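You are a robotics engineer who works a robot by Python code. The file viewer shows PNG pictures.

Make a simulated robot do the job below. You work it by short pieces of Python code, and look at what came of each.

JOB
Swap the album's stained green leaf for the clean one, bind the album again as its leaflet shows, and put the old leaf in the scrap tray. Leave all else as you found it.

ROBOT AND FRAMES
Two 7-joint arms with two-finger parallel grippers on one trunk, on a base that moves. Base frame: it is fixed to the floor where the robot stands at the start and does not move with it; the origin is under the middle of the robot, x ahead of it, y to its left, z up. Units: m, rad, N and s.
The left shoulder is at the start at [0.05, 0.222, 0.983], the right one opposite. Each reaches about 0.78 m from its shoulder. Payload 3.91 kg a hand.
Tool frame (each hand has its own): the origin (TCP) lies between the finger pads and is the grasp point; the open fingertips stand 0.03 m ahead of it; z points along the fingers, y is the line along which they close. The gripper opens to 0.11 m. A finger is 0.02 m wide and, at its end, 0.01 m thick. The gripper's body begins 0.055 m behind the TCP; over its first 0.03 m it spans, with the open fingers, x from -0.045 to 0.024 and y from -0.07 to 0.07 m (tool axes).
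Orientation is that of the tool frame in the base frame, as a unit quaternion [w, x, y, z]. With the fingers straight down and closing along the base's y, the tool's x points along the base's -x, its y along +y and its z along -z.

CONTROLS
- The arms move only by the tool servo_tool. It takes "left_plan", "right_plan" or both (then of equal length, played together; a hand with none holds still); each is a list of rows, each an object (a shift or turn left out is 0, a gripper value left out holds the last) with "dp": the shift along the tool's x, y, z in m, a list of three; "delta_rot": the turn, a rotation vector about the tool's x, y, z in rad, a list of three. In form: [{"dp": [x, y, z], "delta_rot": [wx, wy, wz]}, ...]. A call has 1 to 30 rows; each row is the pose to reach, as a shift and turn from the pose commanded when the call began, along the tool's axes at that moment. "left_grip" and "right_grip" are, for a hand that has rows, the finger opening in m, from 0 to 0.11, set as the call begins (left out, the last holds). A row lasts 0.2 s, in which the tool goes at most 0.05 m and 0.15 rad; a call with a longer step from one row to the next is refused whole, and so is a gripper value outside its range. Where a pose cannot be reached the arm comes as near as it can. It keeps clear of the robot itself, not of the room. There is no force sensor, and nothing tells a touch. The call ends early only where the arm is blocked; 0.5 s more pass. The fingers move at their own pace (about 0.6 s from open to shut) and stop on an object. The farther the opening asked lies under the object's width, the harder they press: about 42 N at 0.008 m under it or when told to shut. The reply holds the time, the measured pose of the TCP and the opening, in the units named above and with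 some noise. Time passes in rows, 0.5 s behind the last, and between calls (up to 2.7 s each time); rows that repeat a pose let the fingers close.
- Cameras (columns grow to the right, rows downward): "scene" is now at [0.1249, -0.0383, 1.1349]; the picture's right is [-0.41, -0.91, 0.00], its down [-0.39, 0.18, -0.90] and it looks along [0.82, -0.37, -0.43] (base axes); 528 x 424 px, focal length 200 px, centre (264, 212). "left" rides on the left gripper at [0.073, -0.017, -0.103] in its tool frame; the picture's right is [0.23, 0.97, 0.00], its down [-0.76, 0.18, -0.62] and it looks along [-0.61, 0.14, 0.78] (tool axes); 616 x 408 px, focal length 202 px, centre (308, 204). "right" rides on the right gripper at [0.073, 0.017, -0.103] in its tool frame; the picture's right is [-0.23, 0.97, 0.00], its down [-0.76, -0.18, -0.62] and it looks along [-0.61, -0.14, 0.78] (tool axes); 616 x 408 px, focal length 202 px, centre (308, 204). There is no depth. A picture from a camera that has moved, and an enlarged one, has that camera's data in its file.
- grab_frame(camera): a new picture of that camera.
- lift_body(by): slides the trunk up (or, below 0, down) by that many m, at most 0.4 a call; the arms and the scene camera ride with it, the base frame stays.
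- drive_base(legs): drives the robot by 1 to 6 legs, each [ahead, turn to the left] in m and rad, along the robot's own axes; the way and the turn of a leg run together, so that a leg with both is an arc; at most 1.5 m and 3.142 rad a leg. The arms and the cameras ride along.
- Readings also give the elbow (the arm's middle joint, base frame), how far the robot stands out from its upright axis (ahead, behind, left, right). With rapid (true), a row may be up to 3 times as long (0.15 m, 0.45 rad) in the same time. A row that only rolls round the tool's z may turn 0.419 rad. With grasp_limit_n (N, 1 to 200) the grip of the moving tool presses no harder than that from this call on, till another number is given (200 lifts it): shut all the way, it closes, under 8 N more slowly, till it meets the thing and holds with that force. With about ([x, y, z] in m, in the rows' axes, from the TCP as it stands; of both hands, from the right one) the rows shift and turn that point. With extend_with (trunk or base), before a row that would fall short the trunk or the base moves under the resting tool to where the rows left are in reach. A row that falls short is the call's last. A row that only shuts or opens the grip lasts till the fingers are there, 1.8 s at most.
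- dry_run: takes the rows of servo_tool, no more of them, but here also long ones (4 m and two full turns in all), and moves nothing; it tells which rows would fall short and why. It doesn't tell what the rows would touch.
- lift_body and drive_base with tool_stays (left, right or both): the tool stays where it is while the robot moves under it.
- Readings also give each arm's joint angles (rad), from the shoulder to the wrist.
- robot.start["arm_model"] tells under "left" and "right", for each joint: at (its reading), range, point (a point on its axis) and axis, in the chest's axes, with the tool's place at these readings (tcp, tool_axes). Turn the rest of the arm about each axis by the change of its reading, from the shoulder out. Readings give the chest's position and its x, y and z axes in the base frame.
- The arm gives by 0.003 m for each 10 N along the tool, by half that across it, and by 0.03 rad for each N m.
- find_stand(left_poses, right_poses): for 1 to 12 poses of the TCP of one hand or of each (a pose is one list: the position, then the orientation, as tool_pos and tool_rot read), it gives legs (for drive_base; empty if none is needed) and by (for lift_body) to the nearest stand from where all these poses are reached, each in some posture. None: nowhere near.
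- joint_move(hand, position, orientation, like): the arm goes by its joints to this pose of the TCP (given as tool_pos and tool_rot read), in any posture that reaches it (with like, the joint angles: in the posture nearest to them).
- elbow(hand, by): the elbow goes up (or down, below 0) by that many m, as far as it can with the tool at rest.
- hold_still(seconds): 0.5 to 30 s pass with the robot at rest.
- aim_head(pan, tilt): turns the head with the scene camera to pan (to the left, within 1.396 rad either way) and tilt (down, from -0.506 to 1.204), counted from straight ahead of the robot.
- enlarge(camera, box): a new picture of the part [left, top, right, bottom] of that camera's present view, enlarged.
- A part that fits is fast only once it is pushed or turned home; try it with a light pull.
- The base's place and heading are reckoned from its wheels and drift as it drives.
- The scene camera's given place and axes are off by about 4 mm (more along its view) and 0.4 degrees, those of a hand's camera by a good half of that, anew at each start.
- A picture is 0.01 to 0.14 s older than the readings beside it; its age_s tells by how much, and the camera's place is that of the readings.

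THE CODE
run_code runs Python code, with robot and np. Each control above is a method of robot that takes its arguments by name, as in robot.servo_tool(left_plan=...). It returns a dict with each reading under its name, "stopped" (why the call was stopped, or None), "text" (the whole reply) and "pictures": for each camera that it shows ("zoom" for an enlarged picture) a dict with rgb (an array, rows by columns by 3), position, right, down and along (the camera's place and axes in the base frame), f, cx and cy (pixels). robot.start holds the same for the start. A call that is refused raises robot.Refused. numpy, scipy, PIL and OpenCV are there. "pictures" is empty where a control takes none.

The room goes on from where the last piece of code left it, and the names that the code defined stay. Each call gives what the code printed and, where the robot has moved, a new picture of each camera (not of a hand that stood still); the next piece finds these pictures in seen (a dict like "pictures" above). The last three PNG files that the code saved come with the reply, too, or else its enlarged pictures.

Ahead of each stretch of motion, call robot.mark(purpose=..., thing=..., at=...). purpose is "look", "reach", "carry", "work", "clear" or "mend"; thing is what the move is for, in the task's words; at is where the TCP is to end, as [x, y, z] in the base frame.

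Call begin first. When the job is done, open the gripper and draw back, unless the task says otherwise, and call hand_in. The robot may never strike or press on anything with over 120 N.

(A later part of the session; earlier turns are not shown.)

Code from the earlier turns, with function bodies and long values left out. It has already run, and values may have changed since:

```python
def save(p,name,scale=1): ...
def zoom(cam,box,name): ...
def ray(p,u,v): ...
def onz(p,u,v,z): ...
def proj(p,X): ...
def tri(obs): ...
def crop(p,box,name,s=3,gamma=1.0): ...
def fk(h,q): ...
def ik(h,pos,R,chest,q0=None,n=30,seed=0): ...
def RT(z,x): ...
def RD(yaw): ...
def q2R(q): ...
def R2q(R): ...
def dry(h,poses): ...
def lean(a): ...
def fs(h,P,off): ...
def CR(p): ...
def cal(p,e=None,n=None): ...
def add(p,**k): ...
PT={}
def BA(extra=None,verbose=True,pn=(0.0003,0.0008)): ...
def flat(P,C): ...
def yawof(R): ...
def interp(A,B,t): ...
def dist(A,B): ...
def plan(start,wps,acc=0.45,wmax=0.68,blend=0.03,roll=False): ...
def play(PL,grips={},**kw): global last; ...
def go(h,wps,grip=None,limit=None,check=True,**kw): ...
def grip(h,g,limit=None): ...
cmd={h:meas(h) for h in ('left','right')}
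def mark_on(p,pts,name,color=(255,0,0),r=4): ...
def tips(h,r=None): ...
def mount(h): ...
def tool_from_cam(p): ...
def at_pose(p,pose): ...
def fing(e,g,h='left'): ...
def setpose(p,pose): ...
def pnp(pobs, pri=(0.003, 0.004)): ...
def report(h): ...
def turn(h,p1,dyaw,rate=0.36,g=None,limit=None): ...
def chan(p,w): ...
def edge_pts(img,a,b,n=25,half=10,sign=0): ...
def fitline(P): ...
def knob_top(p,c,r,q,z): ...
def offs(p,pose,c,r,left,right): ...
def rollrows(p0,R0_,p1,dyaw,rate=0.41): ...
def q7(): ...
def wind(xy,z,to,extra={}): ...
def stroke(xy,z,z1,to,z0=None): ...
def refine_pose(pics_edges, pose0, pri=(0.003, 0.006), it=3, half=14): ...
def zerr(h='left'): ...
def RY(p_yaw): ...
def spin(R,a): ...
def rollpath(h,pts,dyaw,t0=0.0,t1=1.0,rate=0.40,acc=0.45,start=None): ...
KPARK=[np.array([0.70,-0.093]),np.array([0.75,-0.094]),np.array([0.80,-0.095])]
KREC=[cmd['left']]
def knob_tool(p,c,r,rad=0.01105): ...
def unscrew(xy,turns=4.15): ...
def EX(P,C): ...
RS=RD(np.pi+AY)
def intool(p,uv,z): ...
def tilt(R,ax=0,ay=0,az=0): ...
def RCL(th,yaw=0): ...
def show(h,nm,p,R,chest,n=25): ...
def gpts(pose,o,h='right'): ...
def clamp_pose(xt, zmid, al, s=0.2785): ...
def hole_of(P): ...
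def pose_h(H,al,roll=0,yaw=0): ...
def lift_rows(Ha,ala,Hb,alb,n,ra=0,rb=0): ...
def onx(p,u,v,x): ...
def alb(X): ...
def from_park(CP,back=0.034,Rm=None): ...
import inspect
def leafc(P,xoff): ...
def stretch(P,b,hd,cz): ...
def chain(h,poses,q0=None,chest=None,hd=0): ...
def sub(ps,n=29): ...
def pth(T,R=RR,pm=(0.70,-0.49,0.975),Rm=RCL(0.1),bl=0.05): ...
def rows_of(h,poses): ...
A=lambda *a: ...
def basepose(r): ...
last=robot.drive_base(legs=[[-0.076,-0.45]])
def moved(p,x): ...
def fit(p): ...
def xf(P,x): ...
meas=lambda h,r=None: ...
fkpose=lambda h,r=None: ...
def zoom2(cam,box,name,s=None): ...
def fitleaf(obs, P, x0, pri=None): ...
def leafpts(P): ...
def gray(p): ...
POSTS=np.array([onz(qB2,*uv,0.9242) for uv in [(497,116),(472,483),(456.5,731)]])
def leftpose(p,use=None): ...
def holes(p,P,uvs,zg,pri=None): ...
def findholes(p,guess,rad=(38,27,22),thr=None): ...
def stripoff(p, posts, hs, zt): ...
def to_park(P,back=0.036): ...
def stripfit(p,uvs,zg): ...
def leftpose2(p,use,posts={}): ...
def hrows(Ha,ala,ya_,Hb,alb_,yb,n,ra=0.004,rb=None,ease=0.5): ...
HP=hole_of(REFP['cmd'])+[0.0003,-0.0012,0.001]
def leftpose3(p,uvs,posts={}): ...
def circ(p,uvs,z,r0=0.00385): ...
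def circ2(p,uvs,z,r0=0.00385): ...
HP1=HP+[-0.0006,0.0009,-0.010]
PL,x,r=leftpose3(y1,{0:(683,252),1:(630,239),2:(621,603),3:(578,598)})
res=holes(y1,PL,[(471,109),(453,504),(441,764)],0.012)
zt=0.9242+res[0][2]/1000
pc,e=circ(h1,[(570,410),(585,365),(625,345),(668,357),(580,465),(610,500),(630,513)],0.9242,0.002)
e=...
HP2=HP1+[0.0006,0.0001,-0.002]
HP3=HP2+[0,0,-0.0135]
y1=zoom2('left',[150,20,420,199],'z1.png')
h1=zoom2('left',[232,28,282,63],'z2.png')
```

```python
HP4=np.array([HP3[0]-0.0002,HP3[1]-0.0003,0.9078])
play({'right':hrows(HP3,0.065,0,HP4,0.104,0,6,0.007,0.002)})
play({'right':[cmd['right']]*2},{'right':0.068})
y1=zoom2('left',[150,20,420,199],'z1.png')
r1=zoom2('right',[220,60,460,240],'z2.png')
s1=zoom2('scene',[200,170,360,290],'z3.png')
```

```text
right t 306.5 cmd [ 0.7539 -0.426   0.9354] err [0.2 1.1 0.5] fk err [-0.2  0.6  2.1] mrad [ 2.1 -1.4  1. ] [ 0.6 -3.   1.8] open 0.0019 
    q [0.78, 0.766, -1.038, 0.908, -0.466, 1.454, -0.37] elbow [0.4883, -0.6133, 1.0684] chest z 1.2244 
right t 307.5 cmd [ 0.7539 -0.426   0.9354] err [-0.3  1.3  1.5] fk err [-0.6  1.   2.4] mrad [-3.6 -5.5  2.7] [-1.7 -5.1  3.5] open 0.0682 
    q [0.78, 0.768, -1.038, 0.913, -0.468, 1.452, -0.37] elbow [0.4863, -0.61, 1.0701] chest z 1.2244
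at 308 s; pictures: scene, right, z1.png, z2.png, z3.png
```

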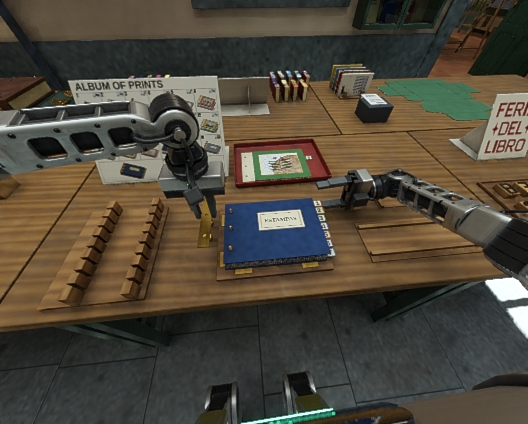

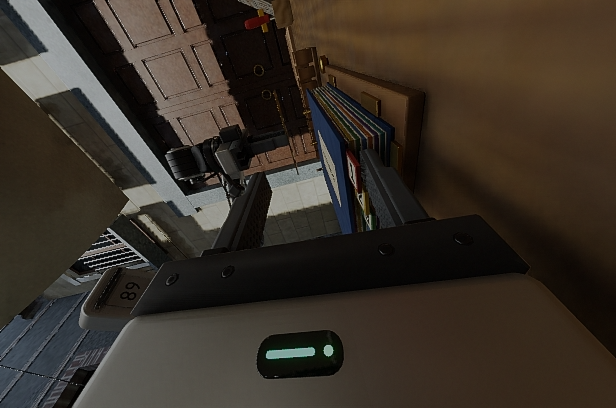

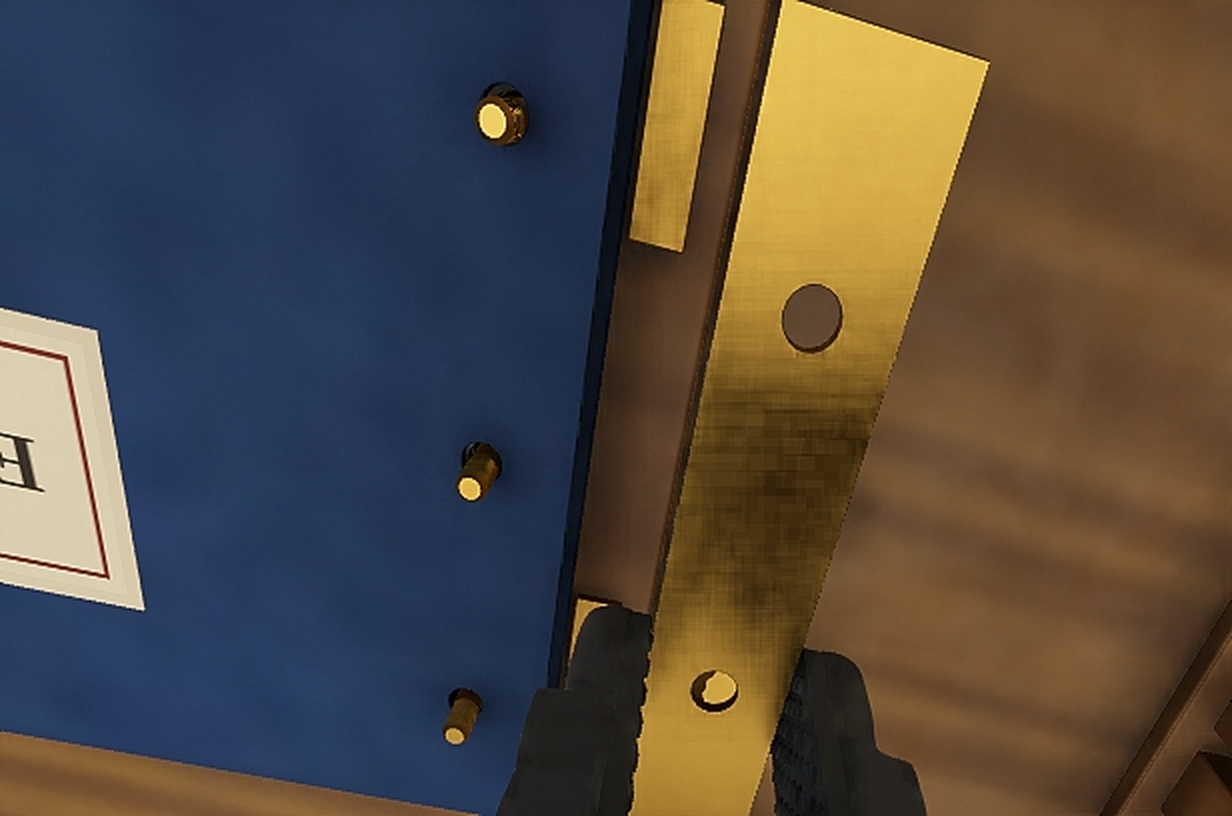

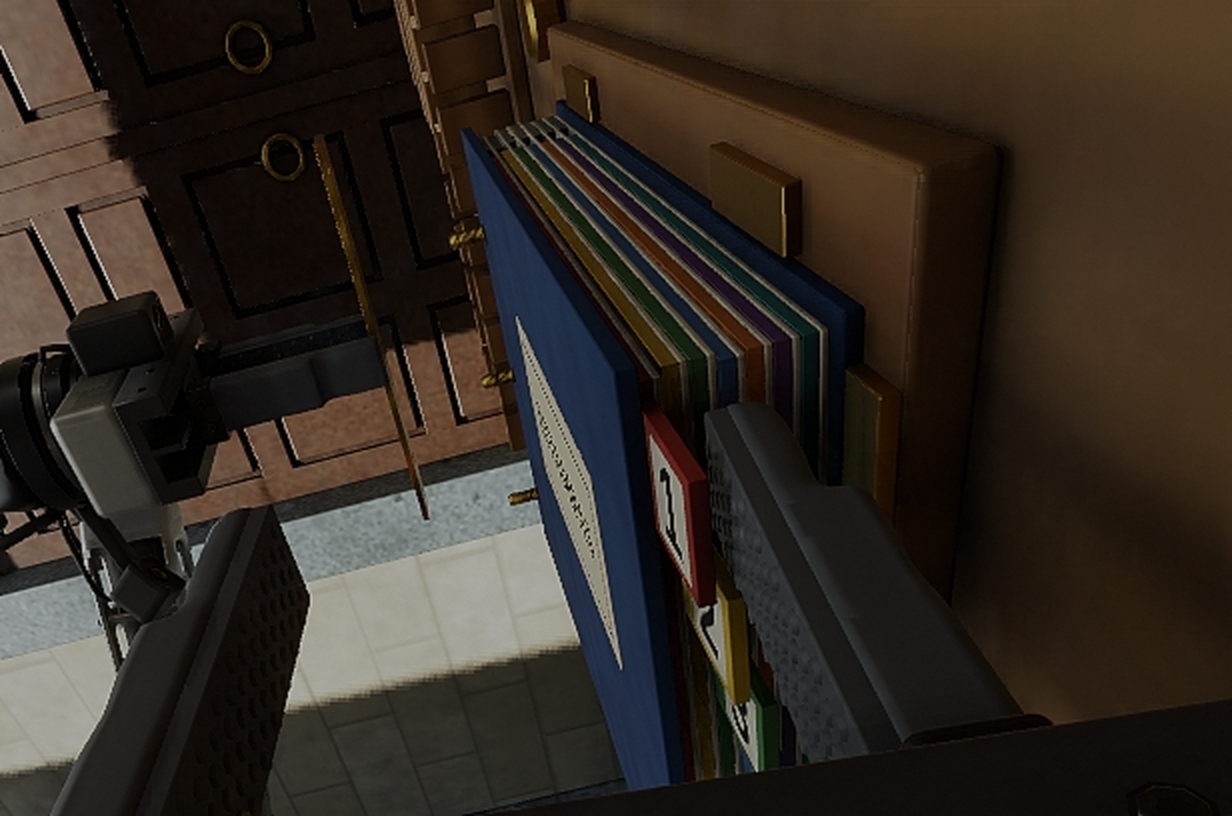

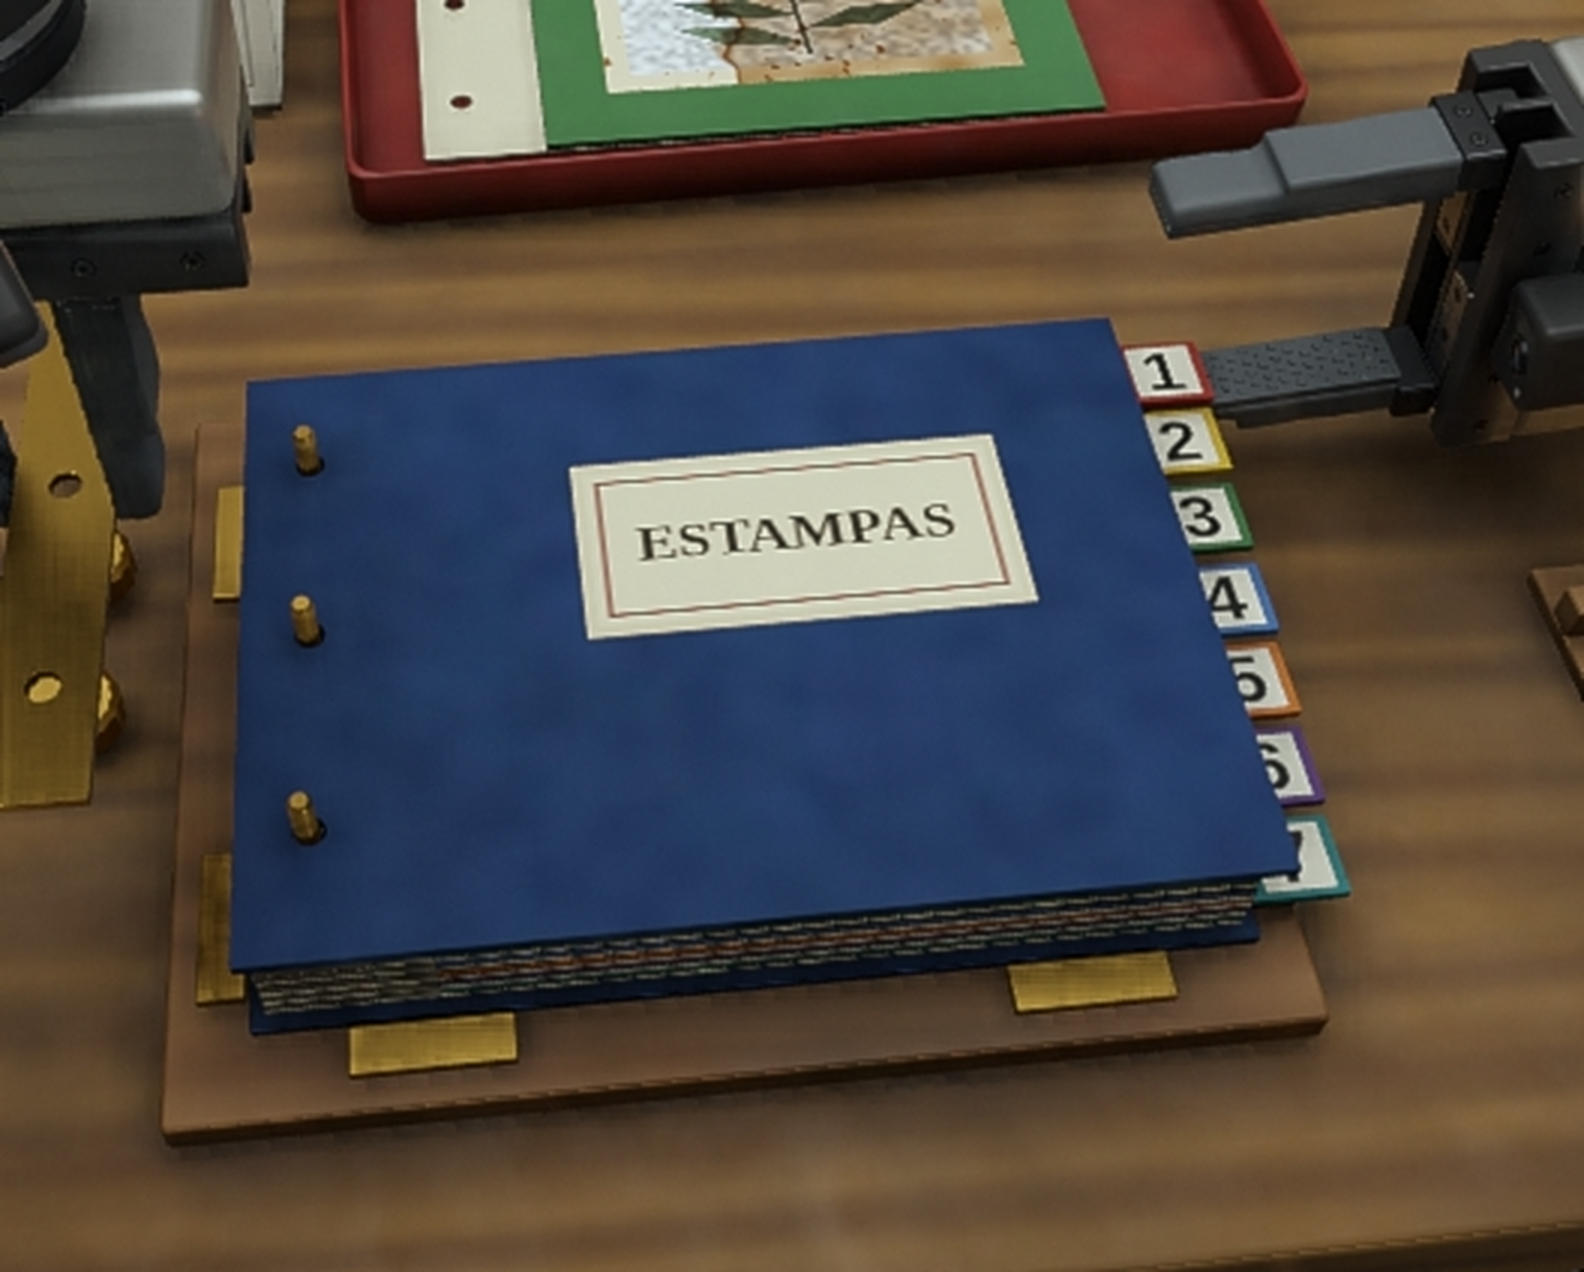

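```python
q=cal(s1)
for k,uv in dict(cFL=(246,382),cFR=(1111,318),cNR=(1299,872),cNL=(230,970)).items(): print(k,np.round((onz(q,*uv,0.9103)-PT[k])*1000,1))
a=cmd['right']; R_=a[1]
pr=plan(a,[(a[0]-R_[:,2]*0.028,R_,0.08,0.006),(a[0]+[0,-0.006,0.012]-R_[:,2]*0.036,R_,0.08)])
HB=np.array([0.6887,-0.1603,0.959])
pl=plan(cmd['left'],[(HB+[0,0,0.02],RS,0.1,0.015),(HB,RS,0.05)])
robot.mark(purpose='carry',thing='brass strip',at=[0.6887,-0.1603,0.9405])
play({'right':pr,'left':pl})
y1=zoom2('left',[150,20,450,235],'z1.png')
r1=zoom2('right',[270,80,370,180],'z2.png')
```

```text
cFL [-0.2  0.1 -0. ]
cFR [ 0.  -0.8 -0. ]
cNR [-0.6 -0.1 -0. ]
cNL [-0.7 -0.7 -0.2]
right t 309.1 cmd [ 0.7532 -0.4678  0.9512] err [-0.9  1.4  1.4] fk err [-0.9  2.1  1.3] mrad [-3.6 -5.5  2.7] [-3.3 -3.7  4.4] open 0.0682 
    q [0.827, 0.81, -1.058, 0.827, -0.44, 1.566, -0.377] elbow [0.4861, -0.6226, 1.0838] chest z 1.2242 
left t 309.1 cmd [ 0.6887 -0.1603  0.959 ] err [-1.  -0.6 -1.3] fk err [-1.5 -0.3 -1.1] mrad [ 2.   4.  -3.4] [ 3.3  3.8 -3.3] open 0.0233 
    q [1.457, 0.356, -1.681, 1.677, -1.691, 1.438, -1.829] elbow [0.6068, 0.1115, 1.1879] chest z 1.2242
at 309 s; pictures: scene, right, left, z1.png, z2.png
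```

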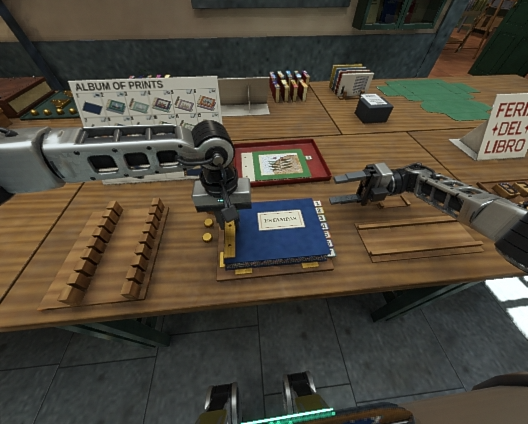

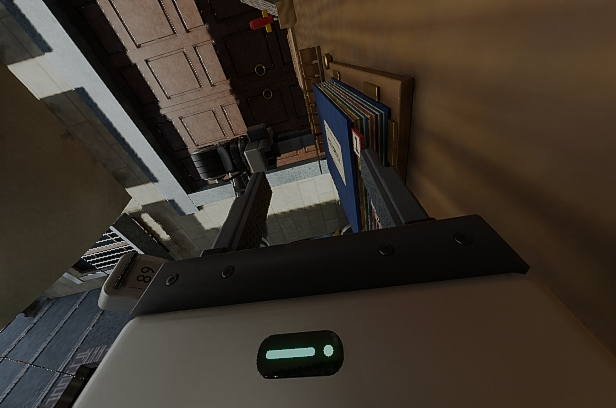

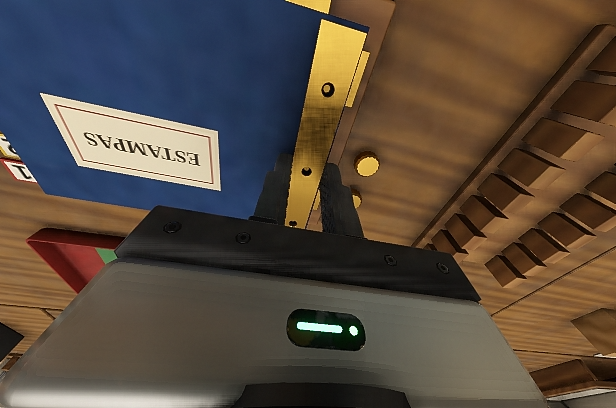

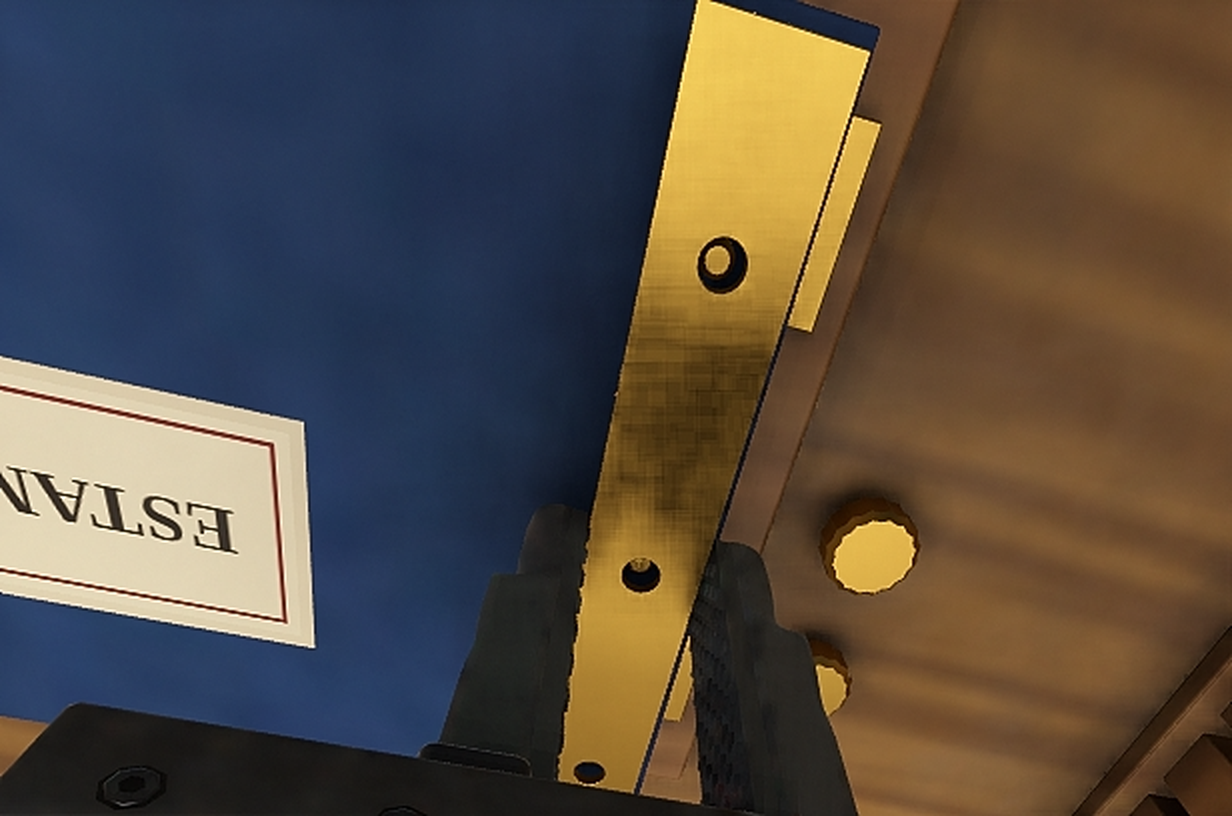

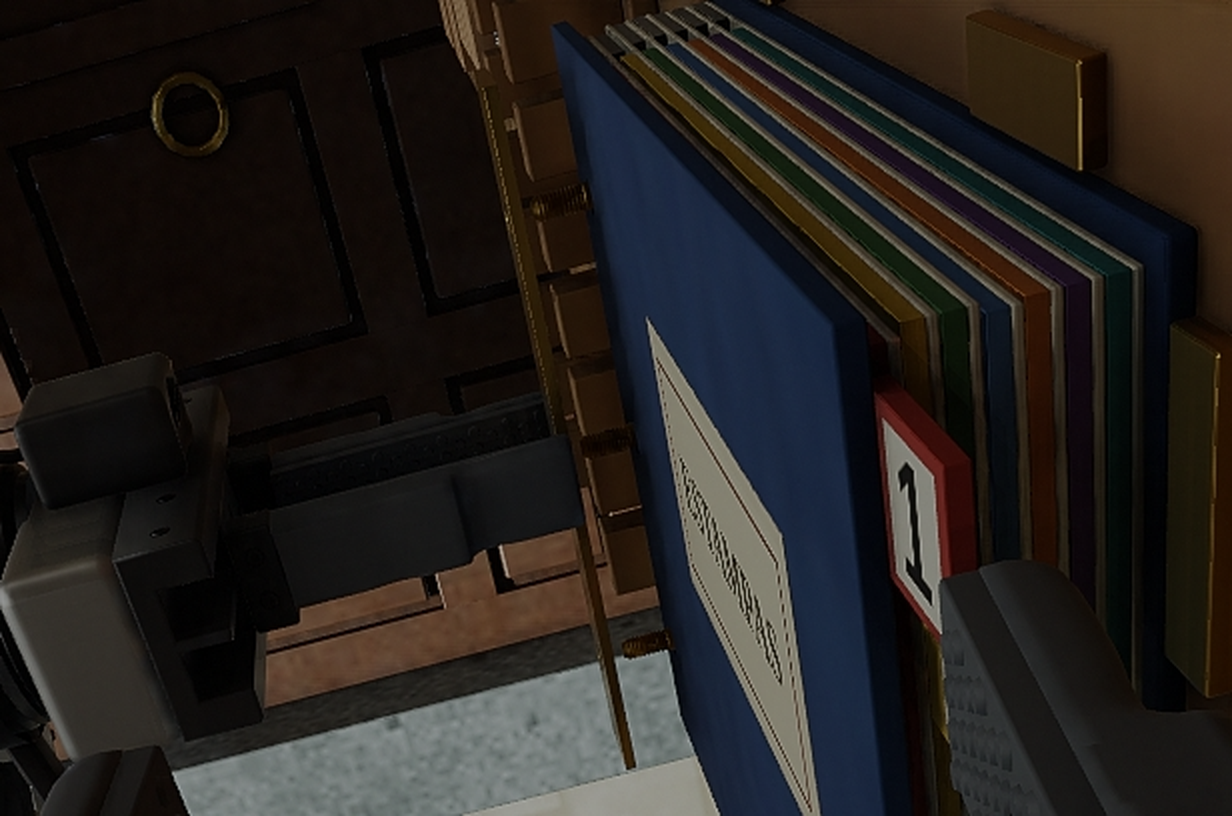

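```python
go('left',[(np.r_[HB[:2]+[0.0003,0],0.9495],RS,0.015,0.001),(np.r_[HB[:2]+[0.0003,0],0.9408],RS,0.02)])
y1=zoom2('left',[150,20,450,235],'z1.png')
r1=zoom2('right',[270,80,370,180],'z2.png')
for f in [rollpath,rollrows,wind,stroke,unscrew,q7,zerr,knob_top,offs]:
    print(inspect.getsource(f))
print(KPARK); 
for k in KREC: print(k if not isinstance(KREC,dict) else (k,KREC[k]))
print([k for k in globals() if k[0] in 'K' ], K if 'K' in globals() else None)
```

```text
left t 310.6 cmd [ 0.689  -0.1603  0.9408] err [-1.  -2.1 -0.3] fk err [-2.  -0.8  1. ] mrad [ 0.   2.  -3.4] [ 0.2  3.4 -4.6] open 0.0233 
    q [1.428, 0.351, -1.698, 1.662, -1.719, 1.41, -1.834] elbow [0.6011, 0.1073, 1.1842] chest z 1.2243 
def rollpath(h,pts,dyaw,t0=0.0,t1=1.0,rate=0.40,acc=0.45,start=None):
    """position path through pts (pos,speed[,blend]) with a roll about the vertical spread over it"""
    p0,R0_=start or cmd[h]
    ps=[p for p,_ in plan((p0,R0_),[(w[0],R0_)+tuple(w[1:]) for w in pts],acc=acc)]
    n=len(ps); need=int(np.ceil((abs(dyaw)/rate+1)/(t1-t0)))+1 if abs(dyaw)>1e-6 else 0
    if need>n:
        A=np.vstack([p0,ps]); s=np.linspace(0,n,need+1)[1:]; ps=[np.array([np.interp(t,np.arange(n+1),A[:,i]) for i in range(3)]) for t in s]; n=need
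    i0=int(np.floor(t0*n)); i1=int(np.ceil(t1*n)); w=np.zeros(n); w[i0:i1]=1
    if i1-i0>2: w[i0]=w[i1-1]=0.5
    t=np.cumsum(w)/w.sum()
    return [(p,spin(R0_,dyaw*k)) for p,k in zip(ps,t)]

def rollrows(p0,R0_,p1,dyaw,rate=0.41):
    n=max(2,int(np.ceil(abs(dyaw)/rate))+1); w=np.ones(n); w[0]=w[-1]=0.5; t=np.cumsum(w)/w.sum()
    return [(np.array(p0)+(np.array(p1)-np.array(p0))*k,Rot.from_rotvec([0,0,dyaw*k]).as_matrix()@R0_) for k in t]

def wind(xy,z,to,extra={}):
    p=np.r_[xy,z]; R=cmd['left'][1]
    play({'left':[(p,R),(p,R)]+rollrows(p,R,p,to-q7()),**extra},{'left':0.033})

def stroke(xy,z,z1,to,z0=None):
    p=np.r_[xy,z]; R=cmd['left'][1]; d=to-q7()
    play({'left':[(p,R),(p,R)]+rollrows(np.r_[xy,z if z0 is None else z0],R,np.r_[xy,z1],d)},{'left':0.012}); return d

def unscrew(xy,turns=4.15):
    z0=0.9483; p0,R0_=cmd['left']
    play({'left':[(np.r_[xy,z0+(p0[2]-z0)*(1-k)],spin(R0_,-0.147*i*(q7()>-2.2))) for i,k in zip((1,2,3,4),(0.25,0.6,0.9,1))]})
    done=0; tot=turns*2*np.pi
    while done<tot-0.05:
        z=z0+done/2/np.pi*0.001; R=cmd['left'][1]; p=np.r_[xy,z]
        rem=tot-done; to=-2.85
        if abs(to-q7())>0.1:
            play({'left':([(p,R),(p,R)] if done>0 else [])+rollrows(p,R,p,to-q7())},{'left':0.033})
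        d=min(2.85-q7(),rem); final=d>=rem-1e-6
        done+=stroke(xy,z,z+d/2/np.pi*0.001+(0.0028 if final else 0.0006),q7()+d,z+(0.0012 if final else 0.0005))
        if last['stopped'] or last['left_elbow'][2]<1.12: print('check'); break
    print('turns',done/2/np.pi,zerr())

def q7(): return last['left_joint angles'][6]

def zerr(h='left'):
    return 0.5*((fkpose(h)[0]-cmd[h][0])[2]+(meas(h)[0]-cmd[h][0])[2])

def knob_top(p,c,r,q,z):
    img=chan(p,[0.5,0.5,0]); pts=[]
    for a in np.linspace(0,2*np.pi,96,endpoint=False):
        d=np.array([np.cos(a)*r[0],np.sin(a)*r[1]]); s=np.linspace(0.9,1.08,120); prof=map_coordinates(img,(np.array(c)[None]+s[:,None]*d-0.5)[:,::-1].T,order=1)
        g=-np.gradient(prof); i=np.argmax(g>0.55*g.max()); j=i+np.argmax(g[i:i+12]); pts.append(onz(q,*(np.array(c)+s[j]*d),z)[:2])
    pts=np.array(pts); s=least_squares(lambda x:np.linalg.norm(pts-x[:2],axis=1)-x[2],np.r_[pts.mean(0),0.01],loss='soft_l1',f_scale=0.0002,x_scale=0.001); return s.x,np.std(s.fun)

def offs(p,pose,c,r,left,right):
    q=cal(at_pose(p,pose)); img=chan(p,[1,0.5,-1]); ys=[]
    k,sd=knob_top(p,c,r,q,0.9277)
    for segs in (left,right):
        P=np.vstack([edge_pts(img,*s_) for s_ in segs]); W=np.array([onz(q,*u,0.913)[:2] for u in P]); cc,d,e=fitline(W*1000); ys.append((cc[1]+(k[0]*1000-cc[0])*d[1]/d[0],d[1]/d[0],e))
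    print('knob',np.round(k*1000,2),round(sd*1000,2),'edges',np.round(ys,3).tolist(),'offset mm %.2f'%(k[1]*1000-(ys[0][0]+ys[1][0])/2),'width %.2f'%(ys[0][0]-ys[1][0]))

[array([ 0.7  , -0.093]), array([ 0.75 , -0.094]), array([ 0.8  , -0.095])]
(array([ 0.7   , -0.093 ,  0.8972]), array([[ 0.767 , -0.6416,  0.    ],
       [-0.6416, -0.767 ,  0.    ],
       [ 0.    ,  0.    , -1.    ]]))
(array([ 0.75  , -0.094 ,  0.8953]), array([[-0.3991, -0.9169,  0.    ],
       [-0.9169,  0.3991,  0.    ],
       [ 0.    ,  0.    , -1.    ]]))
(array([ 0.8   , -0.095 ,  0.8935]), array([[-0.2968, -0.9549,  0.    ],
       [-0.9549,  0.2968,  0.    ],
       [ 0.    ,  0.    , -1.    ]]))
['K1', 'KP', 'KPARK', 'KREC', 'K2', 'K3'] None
at 311 s; pictures: scene, left, z1.png, z2.png
```

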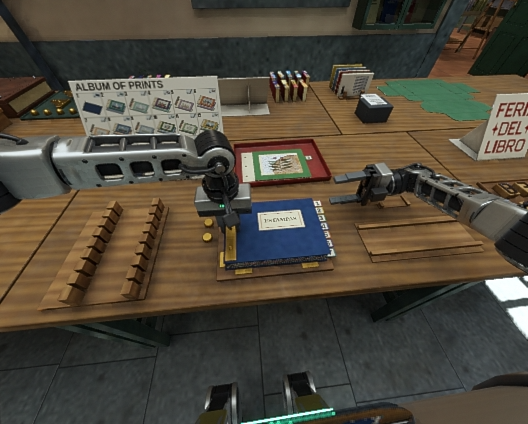

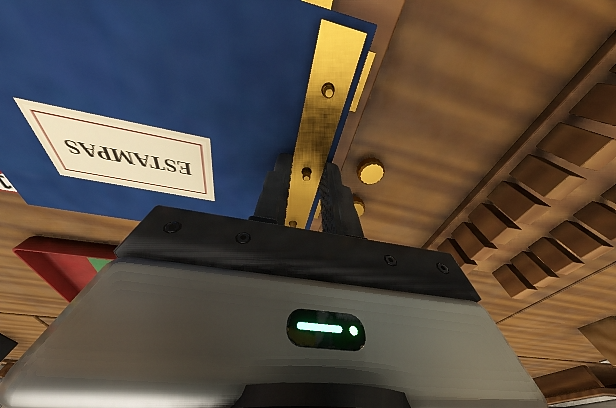

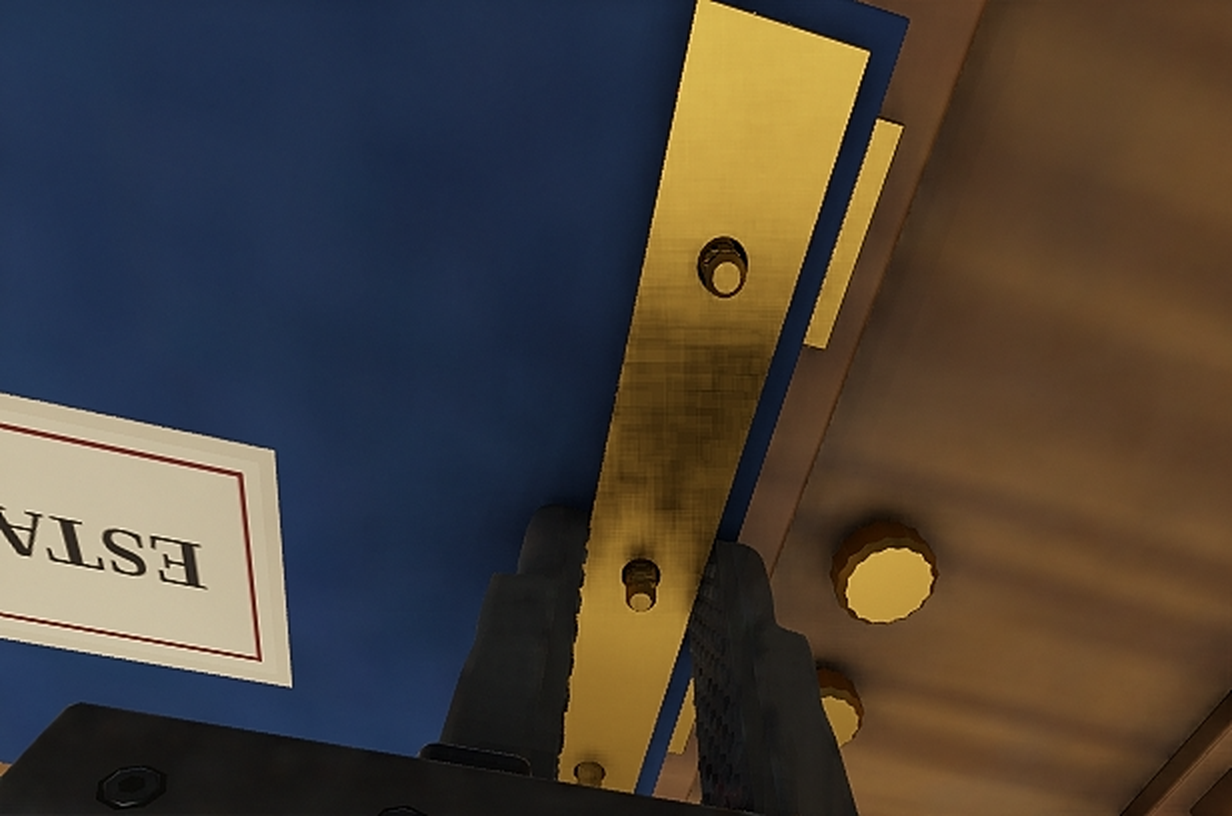

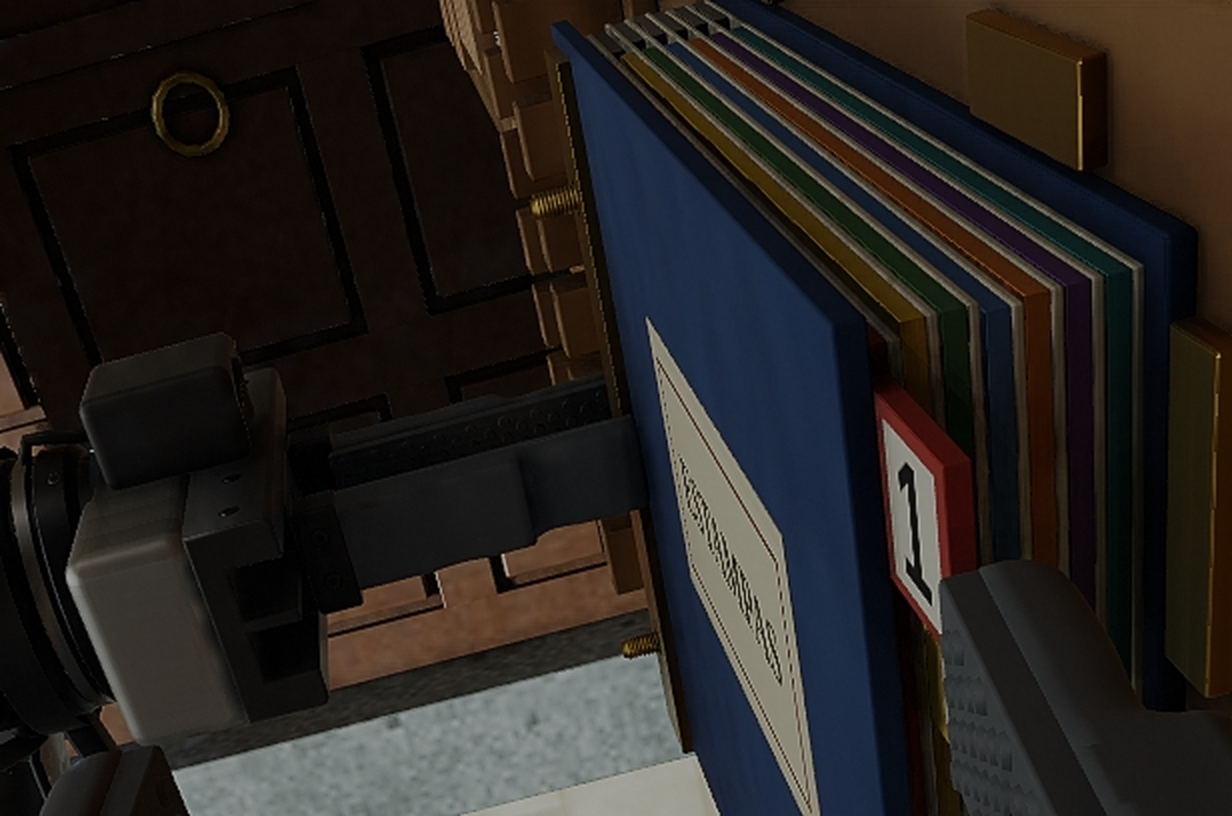

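```python
robot.mark(purpose='clear',thing='brass strip',at=[0.689,-0.1603,0.965])
play({'left':[cmd['left']]},{'left':0.035})
KH=np.r_[KPARK[0]+[0.0012,0.0008],0.918]
robot.mark(purpose='reach',thing='first knob',at=[float(KH[0]),float(KH[1]),0.8955])
ps=rollpath('left',[(cmd['left'][0]+[0,0,0.024],0.1,0.008),(np.r_[KH[:2],0.96],0.15,0.02),(KH,0.1)],np.pi/2,0.15,0.95,rate=0.147)
print(len(ps),dry('left',ps))
play({'left':ps})
y1=zoom2('left',[230,100,390,220],'z1.png')
s1=zoom2('scene',[170,180,270,260],'z3.png')
```

```text
left t 311.1 cmd [ 0.689  -0.1603  0.9408] err [-2.5 -0.6 -0.2] fk err [-2.3 -0.8  1. ] mrad [-2.   0.  -3.4] [-1.4 -0.3 -5.2] open 0.0352 
    q [1.428, 0.353, -1.698, 1.667, -1.723, 1.408, -1.831] elbow [0.6021, 0.1111, 1.1824] chest z 1.2242 
16 every row is in reach
left t 314.6 cmd [ 0.7012 -0.0922  0.918 ] err [-1.8 -0.8 -1.8] fk err [-1.4 -2.7 -2.6] mrad [-2.8  0.  -0.3] [-3.4 -0.1  1. ] open 0.0353 
    q [1.347, 0.543, -1.665, 1.705, -1.791, 1.388, -0.398] elbow [0.5763, 0.1631, 1.1618] chest z 1.2218
at 315 s; pictures: scene, left, z1.png, z3.png
```

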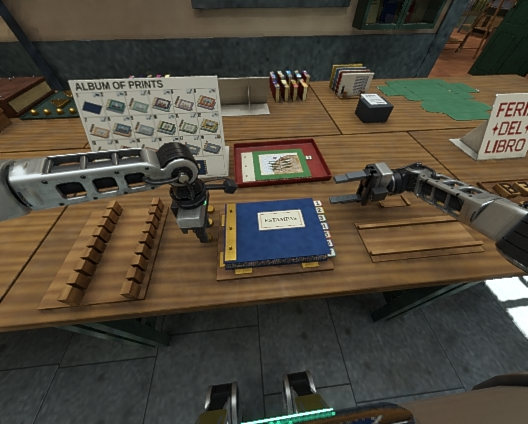

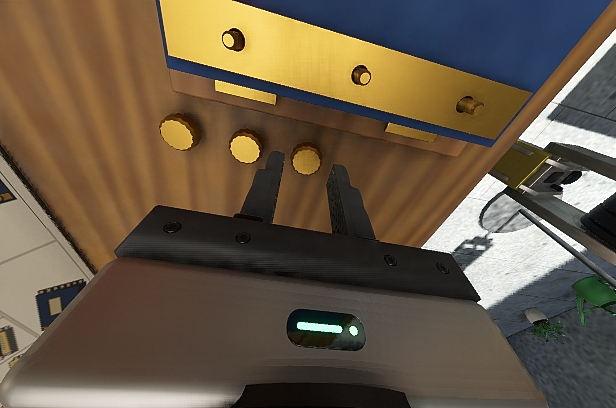

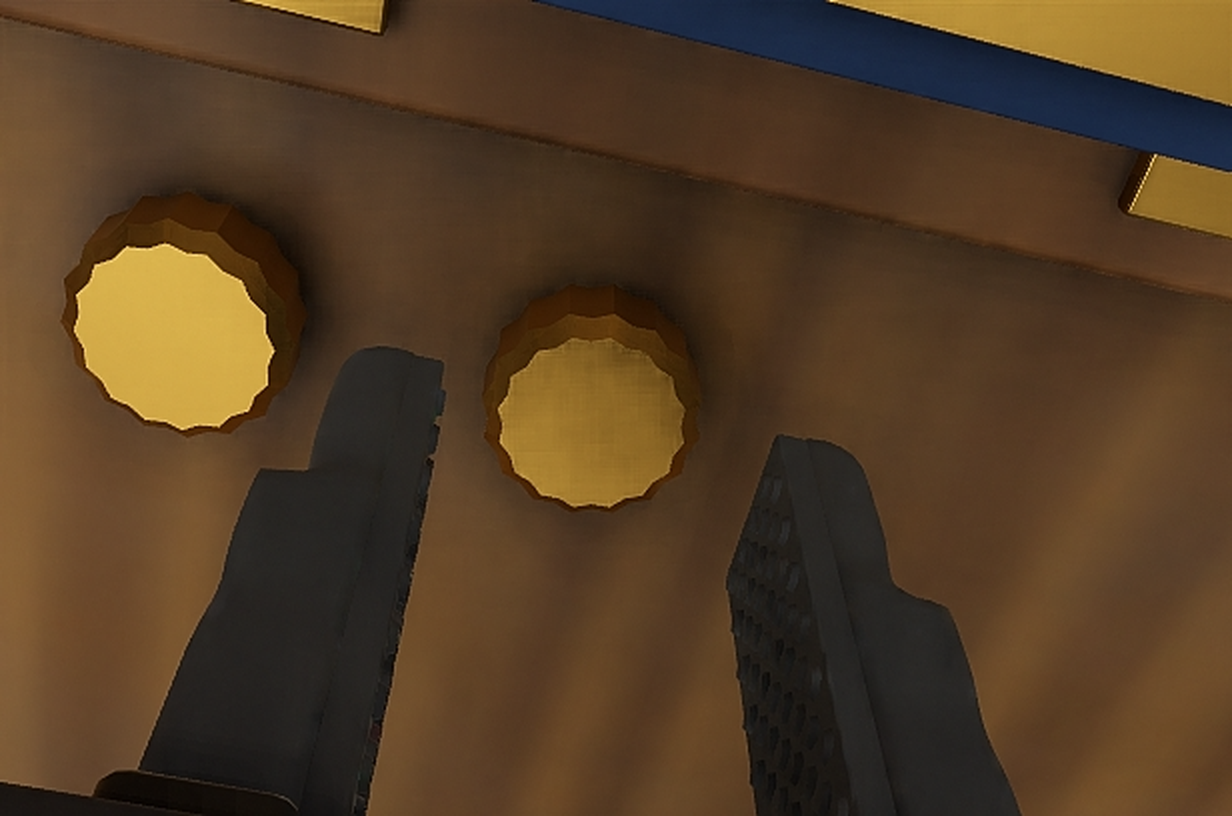

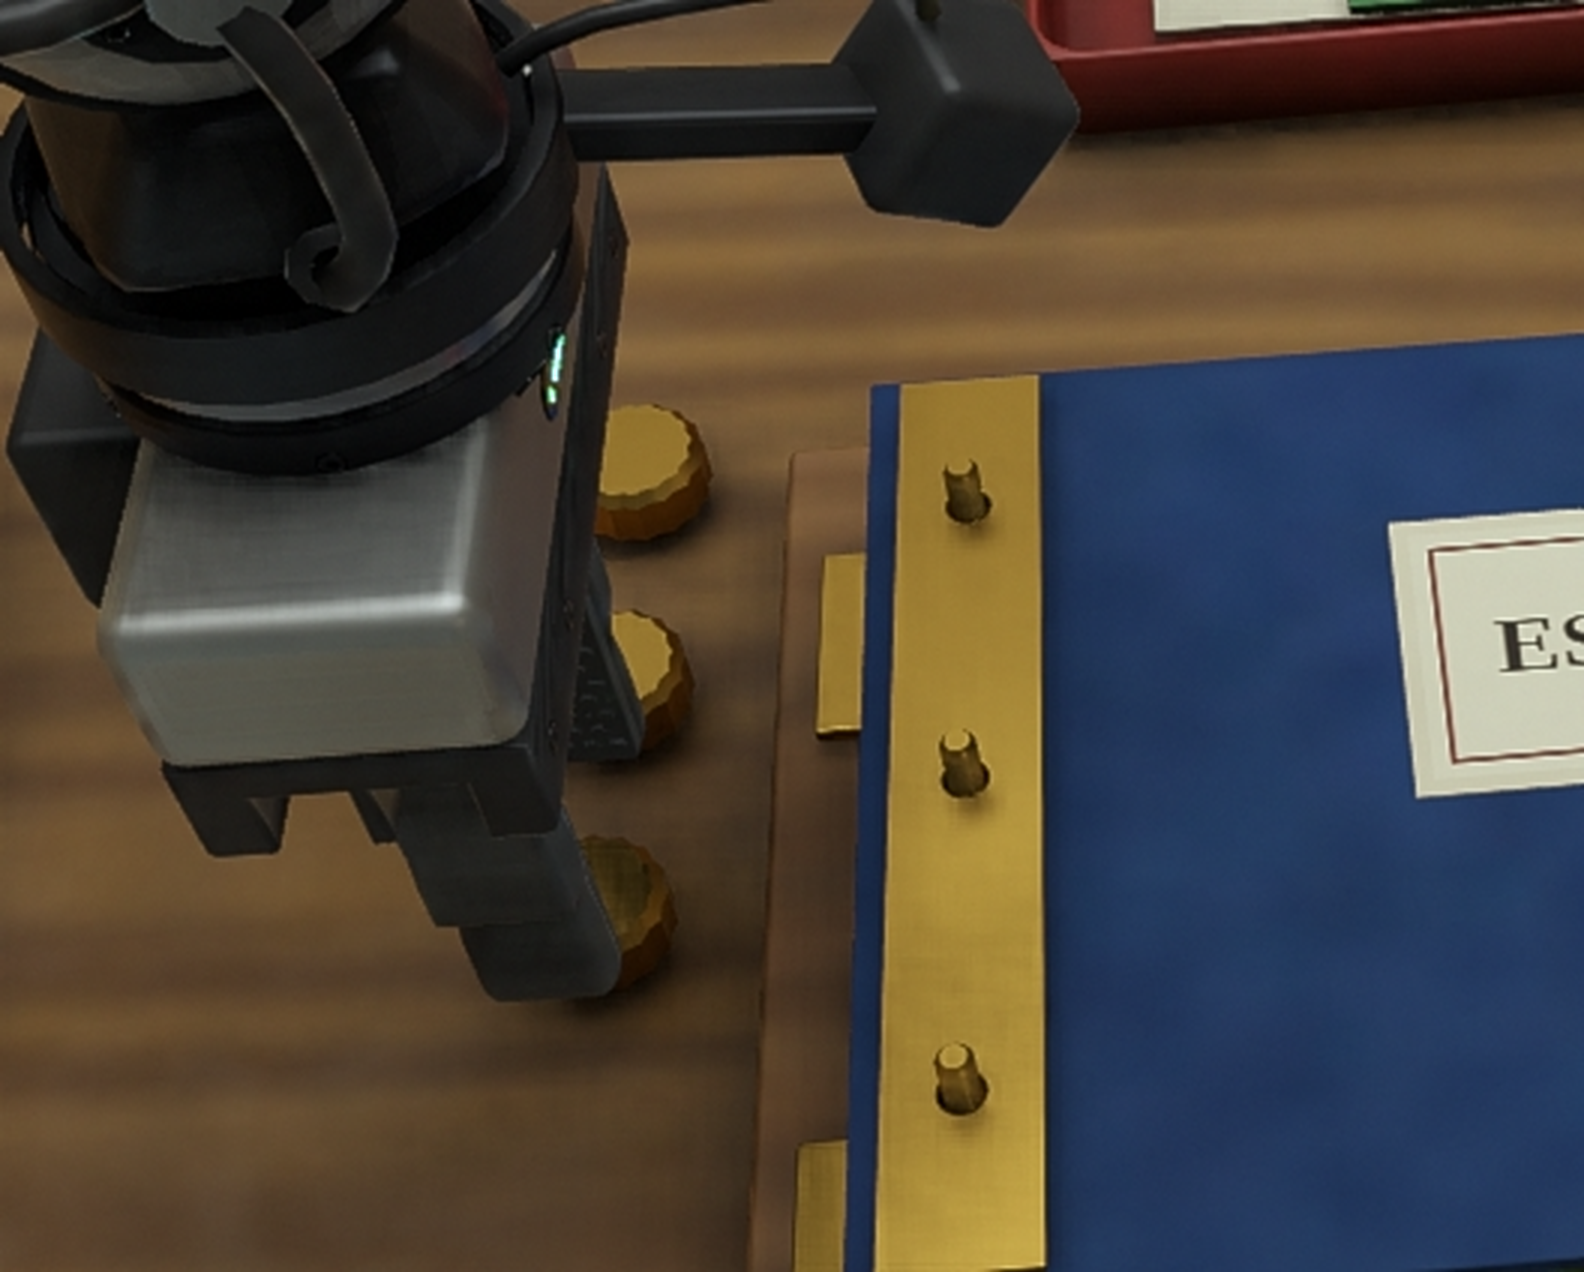

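```python
print(cmd)
y1=zoom2('left',[230,100,390,220],'z1.png')
```

```text
{'left': (array([ 0.7012, -0.0922,  0.918 ]), array([[-0.0198, -0.9998,  0.    ],
       [-0.9998,  0.0198,  0.    ],
       [ 0.    ,  0.    , -1.    ]])), 'right': (array([ 0.7532, -0.4678,  0.9512]), array([[ 0.9998, -0.004 ,  0.0195],
       [-0.0198, -0.1038,  0.9944],
       [-0.002 , -0.9946, -0.1039]]))}
at 315 s; pictures: z1.png
```

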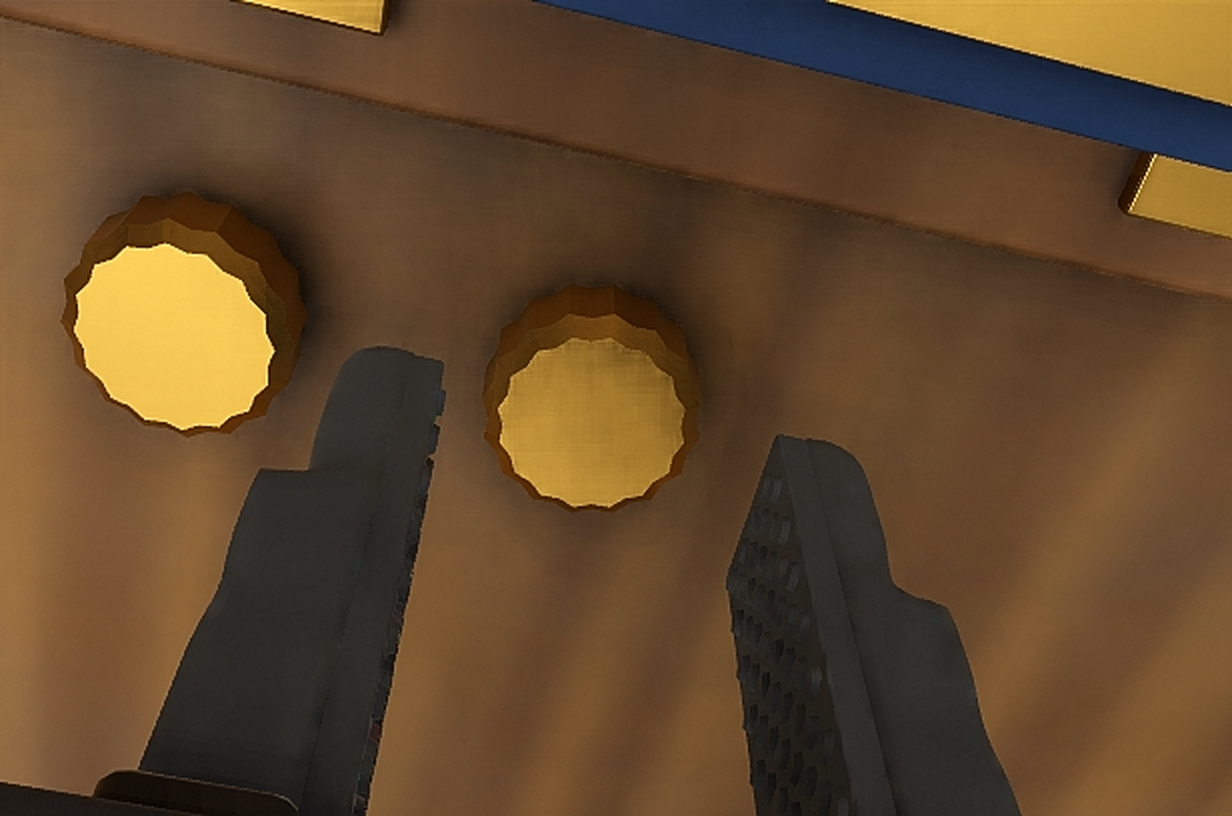

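```python
print(meas('left'),fkpose('left'))
for z in (0.874,0.875,0.876,0.877):
    for nm,q in (('cal',cal(y1)),('fk',cal(at_pose(y1,fkpose('left')))),('cmd',cal(at_pose(y1,cmd['left'])))):
        print(z,nm,knob_top(y1,(591,423),(93,85),q,z),knob_top(y1,(175,336),(97,92),q,z))
print(last['left_joint angles'])
```

```text
(array([ 0.6994, -0.093 ,  0.9162]), array([[-0.0201, -0.9998, -0.    ],
       [-0.9998,  0.0201, -0.0028],
       [ 0.0028, -0.    , -1.    ]])) (array([ 0.6998, -0.0949,  0.9154]), array([[-0.0188, -0.9998,  0.0001],
       [-0.9998,  0.0188, -0.0034],
       [ 0.0034, -0.0002, -1.    ]]))
0.874 cal (array([ 0.7013, -0.0912,  0.0111]), np.float64(0.00018970999225949918)) (array([ 0.7507, -0.0918,  0.0111]), np.float64(0.0002182771366407901))
0.874 fk (array([ 0.7002, -0.0953,  0.0109]), np.float64(0.00018627194260354243)) (array([ 0.7487, -0.0959,  0.0109]), np.float64(0.00021255921542819823))
0.874 cmd (array([ 0.7013, -0.0912,  0.0111]), np.float64(0.00018970999225949918)) (array([ 0.7507, -0.0918,  0.0111]), np.float64(0.0002182771366407901))
0.875 cal (array([ 0.7014, -0.0917,  0.011 ]), np.float64(0.00018845196894839525)) (array([ 0.7505, -0.0923,  0.011 ]), np.float64(0.00021682922051721384))
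0.875 fk (array([ 0.7003, -0.0958,  0.0108]), np.float64(0.00018501734666469412)) (array([ 0.7485, -0.0964,  0.0108]), np.float64(0.00021112704573485904))
0.875 cmd (array([ 0.7014, -0.0917,  0.011 ]), np.float64(0.00018845196894839525)) (array([ 0.7505, -0.0923,  0.011 ]), np.float64(0.00021682922051721384))
0.876 cal (array([ 0.7015, -0.0922,  0.0109]), np.float64(0.00018719394889901082)) (array([ 0.7502, -0.0928,  0.0109]), np.float64(0.00021538131406389807))
0.876 fk (array([ 0.7004, -0.0963,  0.0107]), np.float64(0.0001837627526914872)) (array([ 0.7482, -0.0969,  0.0107]), np.float64(0.00020969489282328258))
0.876 cmd (array([ 0.7015, -0.0922,  0.0109]), np.float64(0.00018719394889901082)) (array([ 0.7502, -0.0928,  0.0109]), np.float64(0.00021538131406389807))
0.877 cal (array([ 0.7016, -0.0927,  0.0108]), np.float64(0.00018593593414879472)) (array([ 0.75  , -0.0933,  0.0109]), np.float64(0.00021393341221285616))
0.877 fk (array([ 0.7005, -0.0968,  0.0106]), np.float64(0.0001825081665370912)) (array([ 0.748 , -0.0974,  0.0107]), np.float64(0.00020826273052173823))
0.877 cmd (array([ 0.7016, -0.0927,  0.0108]), np.float64(0.00018593593414879472)) (array([ 0.75  , -0.0933,  0.0109]), np.float64(0.00021393341221285616))
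[1.347, 0.543, -1.665, 1.705, -1.791, 1.388, -0.398]
at 315 s; pictures: none, as the robot has not moved
```

```python
RKn=cmd['left'][1]
g1=np.array([0.7015,-0.0923,0.8968])
robot.mark(purpose='reach',thing='first knob',at=g1.tolist())
go('left',[(g1,RKn,0.06)])
play({'left':[(g1,RKn)]},{'left':0.012},grasp_limit_n=200)
y2=zoom2('left',[260,120,380,240],'z1.png')
```

```text
left t 315.6 cmd [ 0.7015 -0.0923  0.8968] err [-1.9 -0.4 -1.3] fk err [-2.4 -1.7 -2.8] mrad [-2.9 -2.8 -3.2] [-2.6  1.9 -4.5] open 0.0353 
    q [1.311, 0.534, -1.686, 1.676, -1.822, 1.351, -0.412] elbow [0.5752, 0.1612, 1.1542] chest z 1.2218 
left t 316.2 cmd [ 0.7015 -0.0923  0.8968] err [-1.8 -0.2 -1.6] fk err [-2.3 -1.8 -3. ] mrad [-2.8  0.   5.3] [-3.5  1.1  4.5] open 0.0245 
    q [1.309, 0.534, -1.684, 1.676, -1.824, 1.351, -0.403] elbow [0.5752, 0.1612, 1.1542] chest z 1.2218
at 316 s; pictures: scene, left, z1.png
```

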